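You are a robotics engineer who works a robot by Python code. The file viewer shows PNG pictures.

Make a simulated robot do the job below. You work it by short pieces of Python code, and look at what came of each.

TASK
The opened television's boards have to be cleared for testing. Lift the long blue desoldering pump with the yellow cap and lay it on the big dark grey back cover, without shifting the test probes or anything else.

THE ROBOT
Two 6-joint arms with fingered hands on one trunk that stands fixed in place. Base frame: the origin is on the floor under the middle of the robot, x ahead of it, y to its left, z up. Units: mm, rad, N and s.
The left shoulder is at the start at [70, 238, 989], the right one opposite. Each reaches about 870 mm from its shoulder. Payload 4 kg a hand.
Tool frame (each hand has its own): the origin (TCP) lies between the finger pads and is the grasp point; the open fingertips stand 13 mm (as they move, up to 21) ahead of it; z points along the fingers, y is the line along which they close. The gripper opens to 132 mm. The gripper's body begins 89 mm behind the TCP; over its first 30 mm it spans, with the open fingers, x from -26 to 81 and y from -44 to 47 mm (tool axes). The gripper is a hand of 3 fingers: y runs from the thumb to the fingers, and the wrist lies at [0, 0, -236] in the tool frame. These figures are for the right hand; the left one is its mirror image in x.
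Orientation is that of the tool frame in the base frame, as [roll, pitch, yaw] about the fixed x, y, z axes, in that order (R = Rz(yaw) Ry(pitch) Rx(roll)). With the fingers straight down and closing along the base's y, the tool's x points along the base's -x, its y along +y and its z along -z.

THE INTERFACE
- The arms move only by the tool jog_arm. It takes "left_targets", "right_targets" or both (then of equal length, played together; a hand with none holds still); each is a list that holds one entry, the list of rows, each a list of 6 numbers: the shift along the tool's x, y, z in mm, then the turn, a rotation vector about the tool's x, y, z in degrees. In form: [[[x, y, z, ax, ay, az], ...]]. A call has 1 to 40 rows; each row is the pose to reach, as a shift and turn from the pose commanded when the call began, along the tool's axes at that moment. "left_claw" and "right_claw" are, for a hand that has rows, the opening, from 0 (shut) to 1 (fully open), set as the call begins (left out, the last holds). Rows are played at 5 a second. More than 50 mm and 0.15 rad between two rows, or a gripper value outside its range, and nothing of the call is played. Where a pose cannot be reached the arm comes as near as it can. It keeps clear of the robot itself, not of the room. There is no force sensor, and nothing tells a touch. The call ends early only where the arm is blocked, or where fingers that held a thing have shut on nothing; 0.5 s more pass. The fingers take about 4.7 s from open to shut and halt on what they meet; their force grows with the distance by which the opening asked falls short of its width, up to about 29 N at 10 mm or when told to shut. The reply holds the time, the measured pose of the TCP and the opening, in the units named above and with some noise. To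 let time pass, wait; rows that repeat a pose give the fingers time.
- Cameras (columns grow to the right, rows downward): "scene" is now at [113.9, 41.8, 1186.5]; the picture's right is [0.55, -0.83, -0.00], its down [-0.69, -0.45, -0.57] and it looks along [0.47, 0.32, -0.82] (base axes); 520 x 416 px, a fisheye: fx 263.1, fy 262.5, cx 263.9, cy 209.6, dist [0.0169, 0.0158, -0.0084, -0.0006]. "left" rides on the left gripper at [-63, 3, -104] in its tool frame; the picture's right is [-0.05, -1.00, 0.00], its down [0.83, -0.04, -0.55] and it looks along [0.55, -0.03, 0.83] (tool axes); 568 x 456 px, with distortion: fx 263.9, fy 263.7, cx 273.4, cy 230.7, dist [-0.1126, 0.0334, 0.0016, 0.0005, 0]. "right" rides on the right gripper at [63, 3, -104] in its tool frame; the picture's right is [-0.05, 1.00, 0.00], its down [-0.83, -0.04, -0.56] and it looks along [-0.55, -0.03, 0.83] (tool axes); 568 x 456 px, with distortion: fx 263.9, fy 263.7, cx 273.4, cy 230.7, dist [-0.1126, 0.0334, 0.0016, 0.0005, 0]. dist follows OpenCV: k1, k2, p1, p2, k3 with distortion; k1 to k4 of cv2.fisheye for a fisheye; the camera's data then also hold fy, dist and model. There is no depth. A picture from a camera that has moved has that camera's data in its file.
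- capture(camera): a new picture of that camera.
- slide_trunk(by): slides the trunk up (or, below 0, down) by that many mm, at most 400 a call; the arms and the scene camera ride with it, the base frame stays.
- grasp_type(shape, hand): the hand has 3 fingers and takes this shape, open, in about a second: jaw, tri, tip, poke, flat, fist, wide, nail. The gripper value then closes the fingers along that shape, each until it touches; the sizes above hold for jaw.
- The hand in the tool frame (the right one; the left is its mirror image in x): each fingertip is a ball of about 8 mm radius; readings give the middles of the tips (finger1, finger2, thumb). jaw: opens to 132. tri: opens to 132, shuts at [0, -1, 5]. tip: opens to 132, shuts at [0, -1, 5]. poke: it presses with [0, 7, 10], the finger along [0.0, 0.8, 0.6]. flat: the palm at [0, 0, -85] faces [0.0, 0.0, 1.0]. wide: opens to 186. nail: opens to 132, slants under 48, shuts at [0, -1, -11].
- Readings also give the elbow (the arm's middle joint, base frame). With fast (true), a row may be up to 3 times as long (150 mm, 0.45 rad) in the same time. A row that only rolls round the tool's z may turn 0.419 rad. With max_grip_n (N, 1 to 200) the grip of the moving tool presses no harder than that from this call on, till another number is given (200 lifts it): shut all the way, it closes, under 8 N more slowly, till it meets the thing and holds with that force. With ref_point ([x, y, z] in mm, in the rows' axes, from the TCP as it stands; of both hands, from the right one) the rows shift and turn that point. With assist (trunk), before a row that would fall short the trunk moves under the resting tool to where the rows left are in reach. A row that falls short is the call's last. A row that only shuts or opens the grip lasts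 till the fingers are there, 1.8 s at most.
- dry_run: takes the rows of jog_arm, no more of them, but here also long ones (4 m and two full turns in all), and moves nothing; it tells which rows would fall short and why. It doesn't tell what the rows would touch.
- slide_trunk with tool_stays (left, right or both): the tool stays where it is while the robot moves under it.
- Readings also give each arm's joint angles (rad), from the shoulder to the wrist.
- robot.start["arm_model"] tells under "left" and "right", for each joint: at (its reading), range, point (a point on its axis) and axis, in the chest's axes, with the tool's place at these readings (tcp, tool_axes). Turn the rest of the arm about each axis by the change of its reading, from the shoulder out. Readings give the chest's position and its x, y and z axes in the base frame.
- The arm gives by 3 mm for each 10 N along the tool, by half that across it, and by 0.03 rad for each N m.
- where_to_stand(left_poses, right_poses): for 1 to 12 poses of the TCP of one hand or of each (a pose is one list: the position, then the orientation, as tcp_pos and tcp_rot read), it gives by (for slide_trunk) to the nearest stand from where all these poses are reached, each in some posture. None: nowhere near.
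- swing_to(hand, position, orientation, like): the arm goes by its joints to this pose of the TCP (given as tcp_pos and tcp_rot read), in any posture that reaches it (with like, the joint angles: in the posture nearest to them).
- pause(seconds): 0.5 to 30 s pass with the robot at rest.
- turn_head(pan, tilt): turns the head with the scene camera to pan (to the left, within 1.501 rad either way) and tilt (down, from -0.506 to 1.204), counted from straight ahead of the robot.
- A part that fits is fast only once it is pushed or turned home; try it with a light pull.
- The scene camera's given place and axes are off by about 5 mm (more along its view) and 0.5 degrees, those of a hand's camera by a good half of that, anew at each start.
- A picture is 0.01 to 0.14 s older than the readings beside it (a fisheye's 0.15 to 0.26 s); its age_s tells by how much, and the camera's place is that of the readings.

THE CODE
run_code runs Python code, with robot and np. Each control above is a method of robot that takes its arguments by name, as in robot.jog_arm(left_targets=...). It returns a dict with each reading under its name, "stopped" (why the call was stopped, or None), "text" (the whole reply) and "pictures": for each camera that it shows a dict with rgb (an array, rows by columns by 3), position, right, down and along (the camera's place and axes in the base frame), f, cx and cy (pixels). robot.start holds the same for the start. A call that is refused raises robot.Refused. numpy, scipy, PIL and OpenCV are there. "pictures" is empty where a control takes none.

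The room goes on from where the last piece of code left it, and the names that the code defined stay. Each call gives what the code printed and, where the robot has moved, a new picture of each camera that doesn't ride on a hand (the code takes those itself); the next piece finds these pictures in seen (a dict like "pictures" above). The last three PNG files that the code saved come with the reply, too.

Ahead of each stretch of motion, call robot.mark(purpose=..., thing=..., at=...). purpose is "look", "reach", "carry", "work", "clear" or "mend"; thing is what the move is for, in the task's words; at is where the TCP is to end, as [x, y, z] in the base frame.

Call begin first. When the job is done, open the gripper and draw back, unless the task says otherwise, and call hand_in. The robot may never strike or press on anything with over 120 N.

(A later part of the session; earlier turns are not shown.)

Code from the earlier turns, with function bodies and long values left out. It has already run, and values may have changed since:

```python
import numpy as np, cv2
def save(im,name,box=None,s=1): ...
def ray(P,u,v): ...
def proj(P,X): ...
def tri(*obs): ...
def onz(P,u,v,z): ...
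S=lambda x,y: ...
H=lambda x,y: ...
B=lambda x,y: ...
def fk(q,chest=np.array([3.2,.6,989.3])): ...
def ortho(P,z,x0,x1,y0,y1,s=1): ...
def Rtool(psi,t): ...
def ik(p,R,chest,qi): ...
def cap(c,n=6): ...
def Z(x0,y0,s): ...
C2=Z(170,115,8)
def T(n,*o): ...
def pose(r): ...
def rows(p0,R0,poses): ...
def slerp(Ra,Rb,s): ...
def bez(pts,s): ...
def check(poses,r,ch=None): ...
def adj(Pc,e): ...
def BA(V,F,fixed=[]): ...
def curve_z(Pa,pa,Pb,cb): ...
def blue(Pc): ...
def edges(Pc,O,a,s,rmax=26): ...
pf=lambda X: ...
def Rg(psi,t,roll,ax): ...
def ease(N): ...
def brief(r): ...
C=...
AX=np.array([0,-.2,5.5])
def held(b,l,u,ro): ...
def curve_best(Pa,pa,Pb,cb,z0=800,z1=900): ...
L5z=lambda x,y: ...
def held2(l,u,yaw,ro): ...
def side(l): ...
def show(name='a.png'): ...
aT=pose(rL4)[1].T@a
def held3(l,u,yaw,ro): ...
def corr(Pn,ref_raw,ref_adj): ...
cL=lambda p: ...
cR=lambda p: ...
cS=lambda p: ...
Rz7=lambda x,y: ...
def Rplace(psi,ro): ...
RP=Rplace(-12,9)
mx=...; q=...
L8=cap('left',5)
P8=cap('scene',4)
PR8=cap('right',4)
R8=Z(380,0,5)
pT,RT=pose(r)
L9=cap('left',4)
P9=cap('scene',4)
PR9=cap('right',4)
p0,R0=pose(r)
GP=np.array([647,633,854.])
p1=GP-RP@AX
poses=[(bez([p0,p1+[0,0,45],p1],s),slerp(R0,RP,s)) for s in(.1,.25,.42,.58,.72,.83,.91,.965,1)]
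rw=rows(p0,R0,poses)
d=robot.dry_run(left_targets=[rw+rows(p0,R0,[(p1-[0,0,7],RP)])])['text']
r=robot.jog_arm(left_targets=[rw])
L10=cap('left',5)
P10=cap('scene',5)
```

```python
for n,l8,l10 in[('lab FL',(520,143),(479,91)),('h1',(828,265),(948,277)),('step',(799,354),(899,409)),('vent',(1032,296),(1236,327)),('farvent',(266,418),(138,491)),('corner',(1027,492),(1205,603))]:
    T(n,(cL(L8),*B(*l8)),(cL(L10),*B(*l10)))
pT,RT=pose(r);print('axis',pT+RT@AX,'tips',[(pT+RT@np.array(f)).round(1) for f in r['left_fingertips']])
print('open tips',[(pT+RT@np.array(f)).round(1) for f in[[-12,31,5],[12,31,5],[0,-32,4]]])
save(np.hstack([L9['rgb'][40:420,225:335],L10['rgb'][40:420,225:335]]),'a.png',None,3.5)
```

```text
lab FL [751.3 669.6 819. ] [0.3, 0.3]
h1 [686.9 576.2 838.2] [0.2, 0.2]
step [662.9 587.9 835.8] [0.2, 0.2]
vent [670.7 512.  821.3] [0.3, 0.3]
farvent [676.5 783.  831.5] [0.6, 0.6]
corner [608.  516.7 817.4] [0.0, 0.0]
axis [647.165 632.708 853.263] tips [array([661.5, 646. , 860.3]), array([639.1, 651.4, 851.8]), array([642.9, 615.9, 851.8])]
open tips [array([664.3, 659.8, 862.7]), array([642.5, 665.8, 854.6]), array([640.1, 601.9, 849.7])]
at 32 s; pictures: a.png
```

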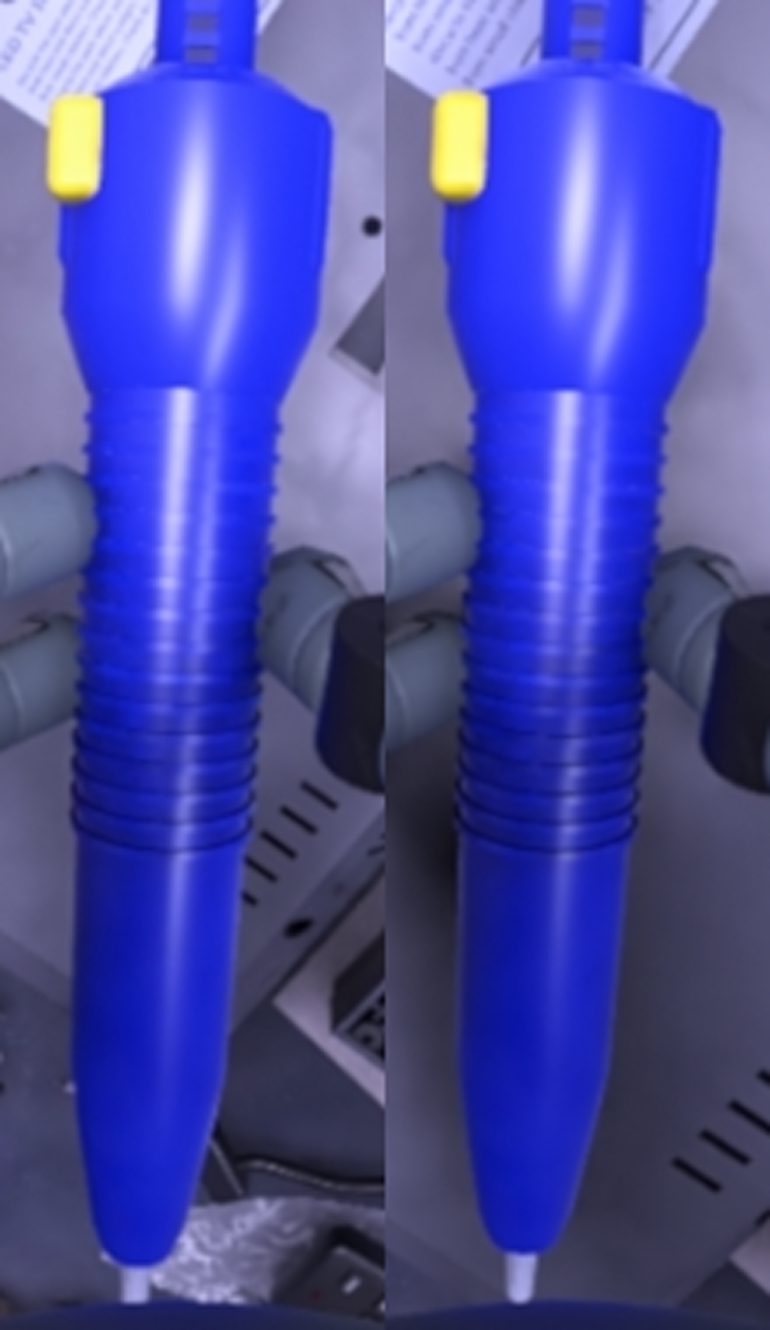

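```python
p0,R0=pose(r);pOut=p0+[-45,-25,135]
robot.mark(purpose='clear',thing='long blue desoldering pump with the yellow cap',at=pOut.round(1).tolist())
r=robot.jog_arm(left_targets=[[[0]*6]],left_claw=0.42);brief(r)
L11=cap('left',1);L12=cap('left',3)
save(np.hstack([L11['rgb'][:,120:440],L12['rgb'][:,120:440]]),'a.png',None,2)
P11=cap('scene',4);save(P11['rgb'],'b.png',(165,80,285,160),10)
```

```text
{'stopped': None, 'left_tcp_pos': [644.9, 632.5, 858.9], 'left_tcp_rot': [2.976, 0.344, 2.874], 'left_width': 55.1, 'left_fingertips': [[-11.4, 35.7, 5.5], [12.3, 35.2, 5.3], [0.4, -37.1, 3.9]], 'left_elbow': [294.4, 437.9, 1097.9], 'left_joint angles': [0.956, 0.667, 0.0, 0.543, 0.504, -1.246, 0.752], 'chest position': [4.3, 1.9, 1219.6]}
at 34 s; pictures: scene, a.png, b.png
```

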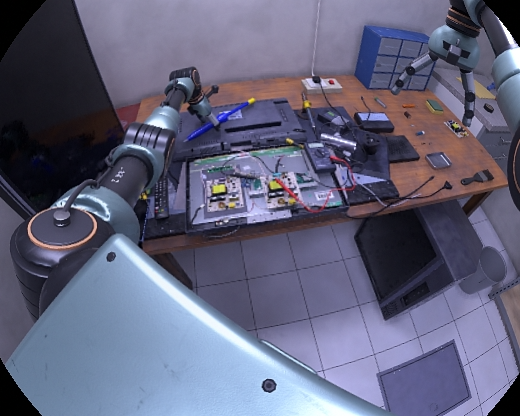

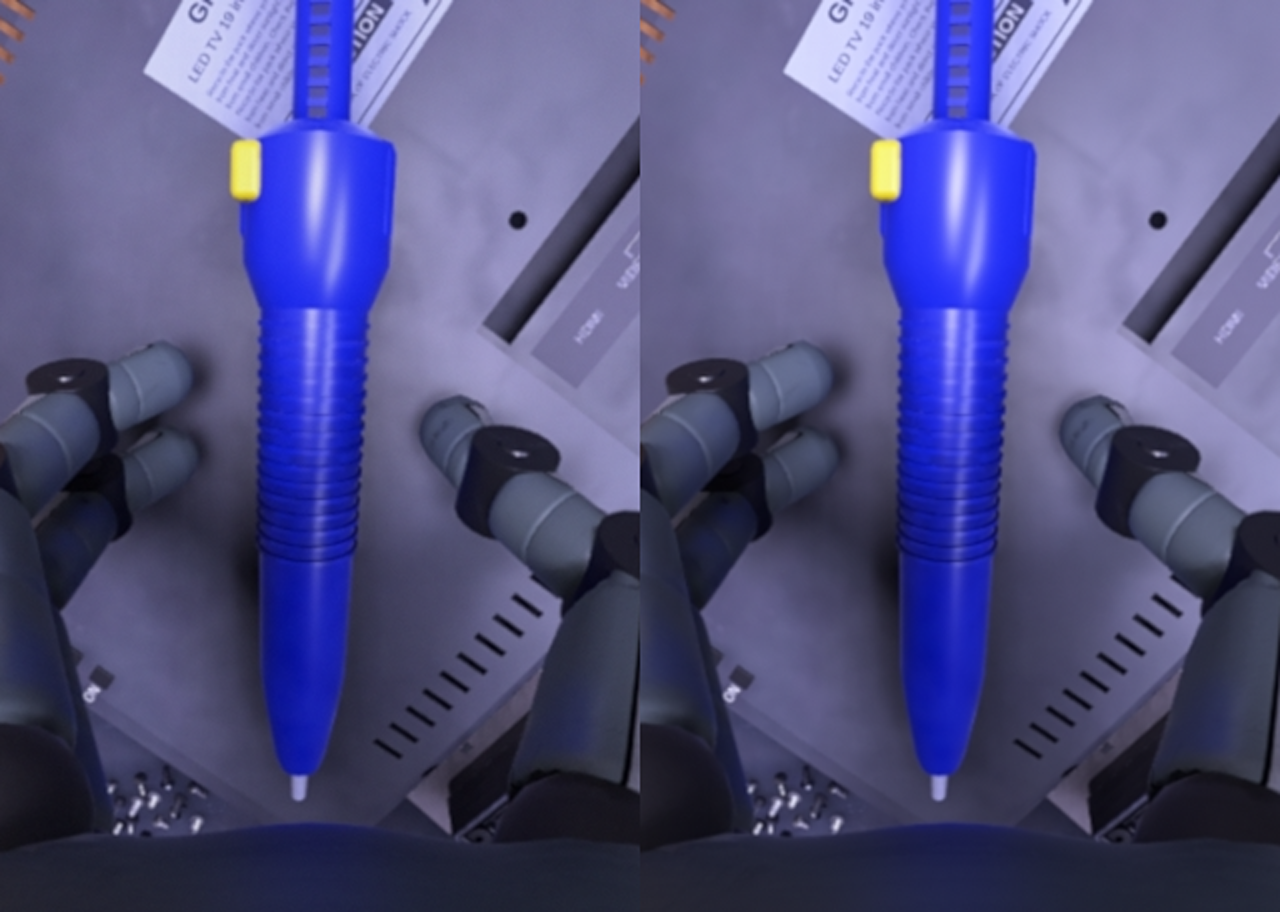

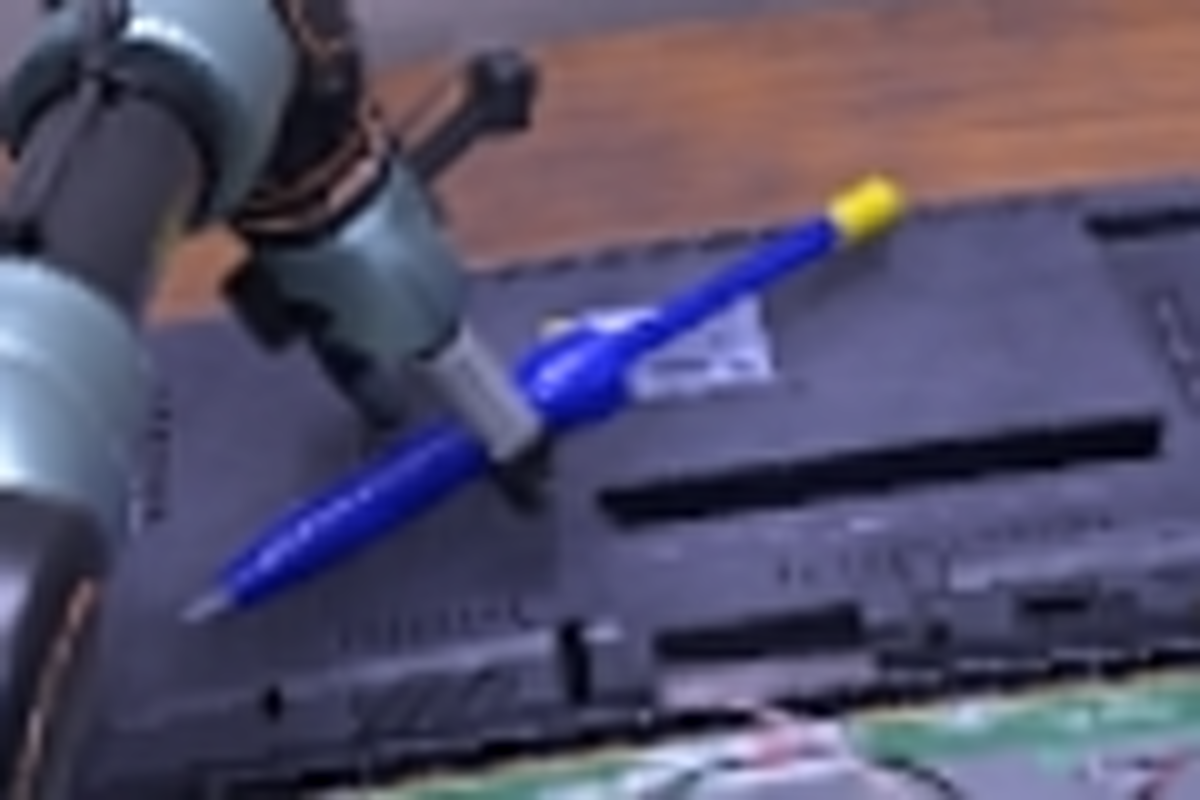

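```python
p0,R0=pose(r);pOut=p0+[-35,-20,135]
poses=[(bez([p0,p0-R0[:,2]*50,pOut],s),R0) for s in ease(7)]
check(poses[-1:],r)
rw=rows(p0,R0,poses);d=robot.dry_run(left_targets=[rw])['text'];assert 'every row is in reach' in d
robot.mark(purpose='clear',thing='long blue desoldering pump with the yellow cap',at=pOut.round(1).tolist())
r=robot.jog_arm(left_targets=[rw],left_claw=0.7);brief(r)
L13=cap('left',3);P13=cap('scene',5)
save(L13['rgb'],'a.png',None,2)
save(np.hstack([ortho(C['P'],825,150,1000,0,850,.9),ortho(cS(P13),825,150,1000,0,850,.9)]),'b.png')
save(P13['rgb'],'c.png',(130,60,410,250),5)
```

```text
[610. 612. 994.] [ 0.84  0.81  0.    1.09  0.64 -1.66  0.97] 0.0 elbow y-x 213 hand maxsum 1329 minz 962
{'stopped': None, 'left_tcp_pos': [613.8, 610.1, 992.5], 'left_tcp_rot': [2.98, 0.337, 2.877], 'left_width': 90.1, 'left_fingertips': [[-12.5, 54.5, 5.3], [12.4, 53.4, 4.9], [-0.1, -54.9, 4.4]], 'left_elbow': [260.3, 468.8, 1094.3], 'left_joint angles': [0.855, 0.796, 0.0, 1.084, 0.623, -1.669, 0.969], 'chest position': [4.1, 1.9, 1219.6]}
at 36 s; pictures: scene, a.png, b.png, c.png
```

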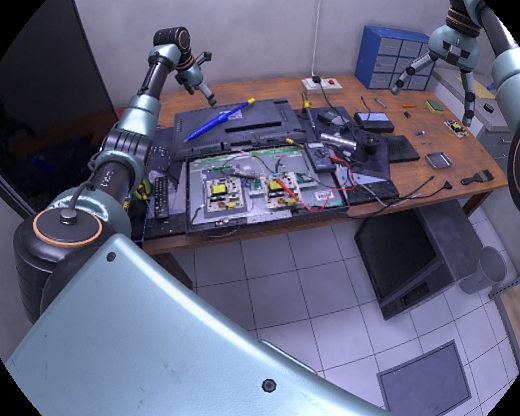

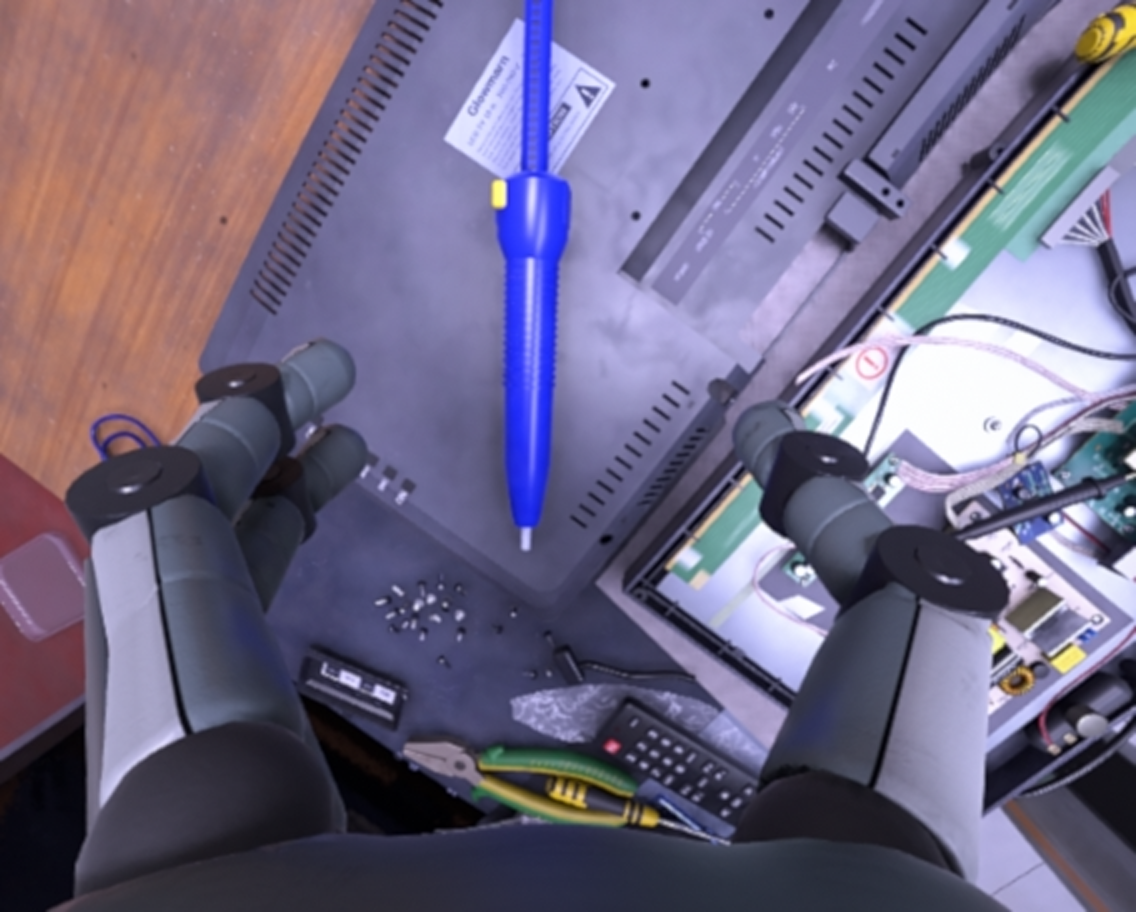

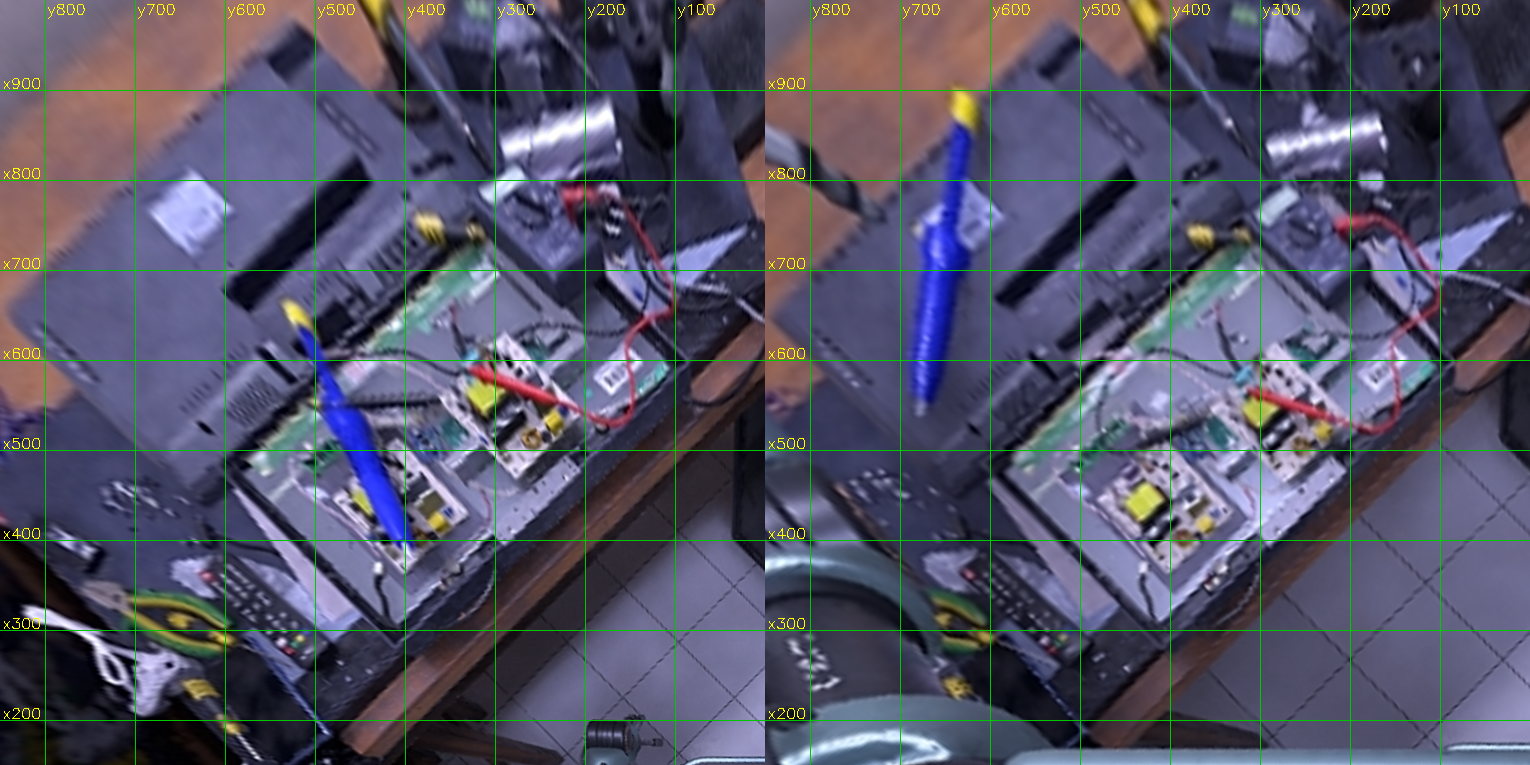

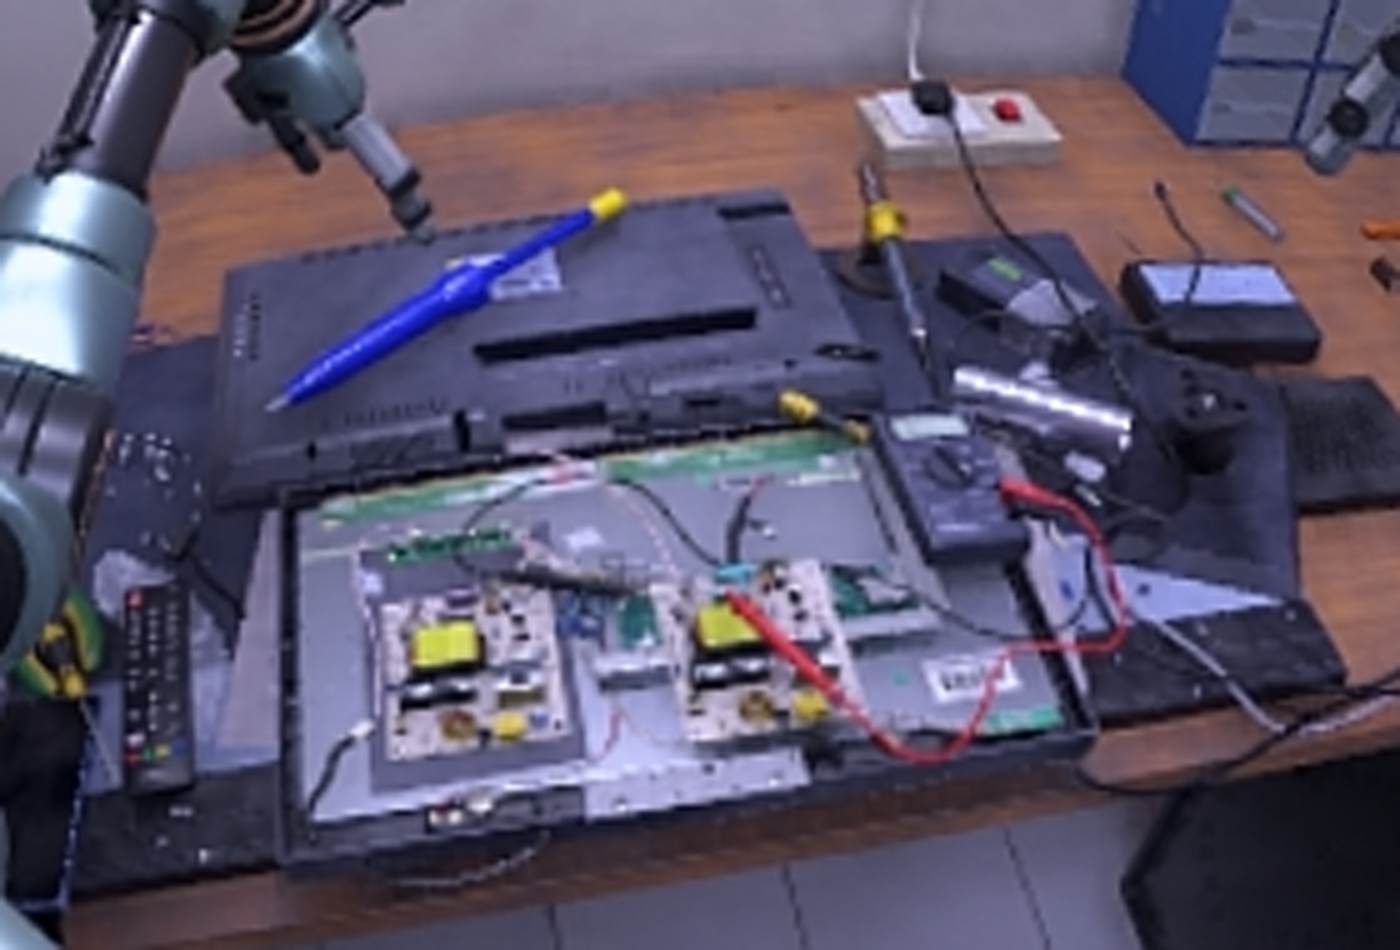

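Request:
hand_in()

```text
Handed in.
```

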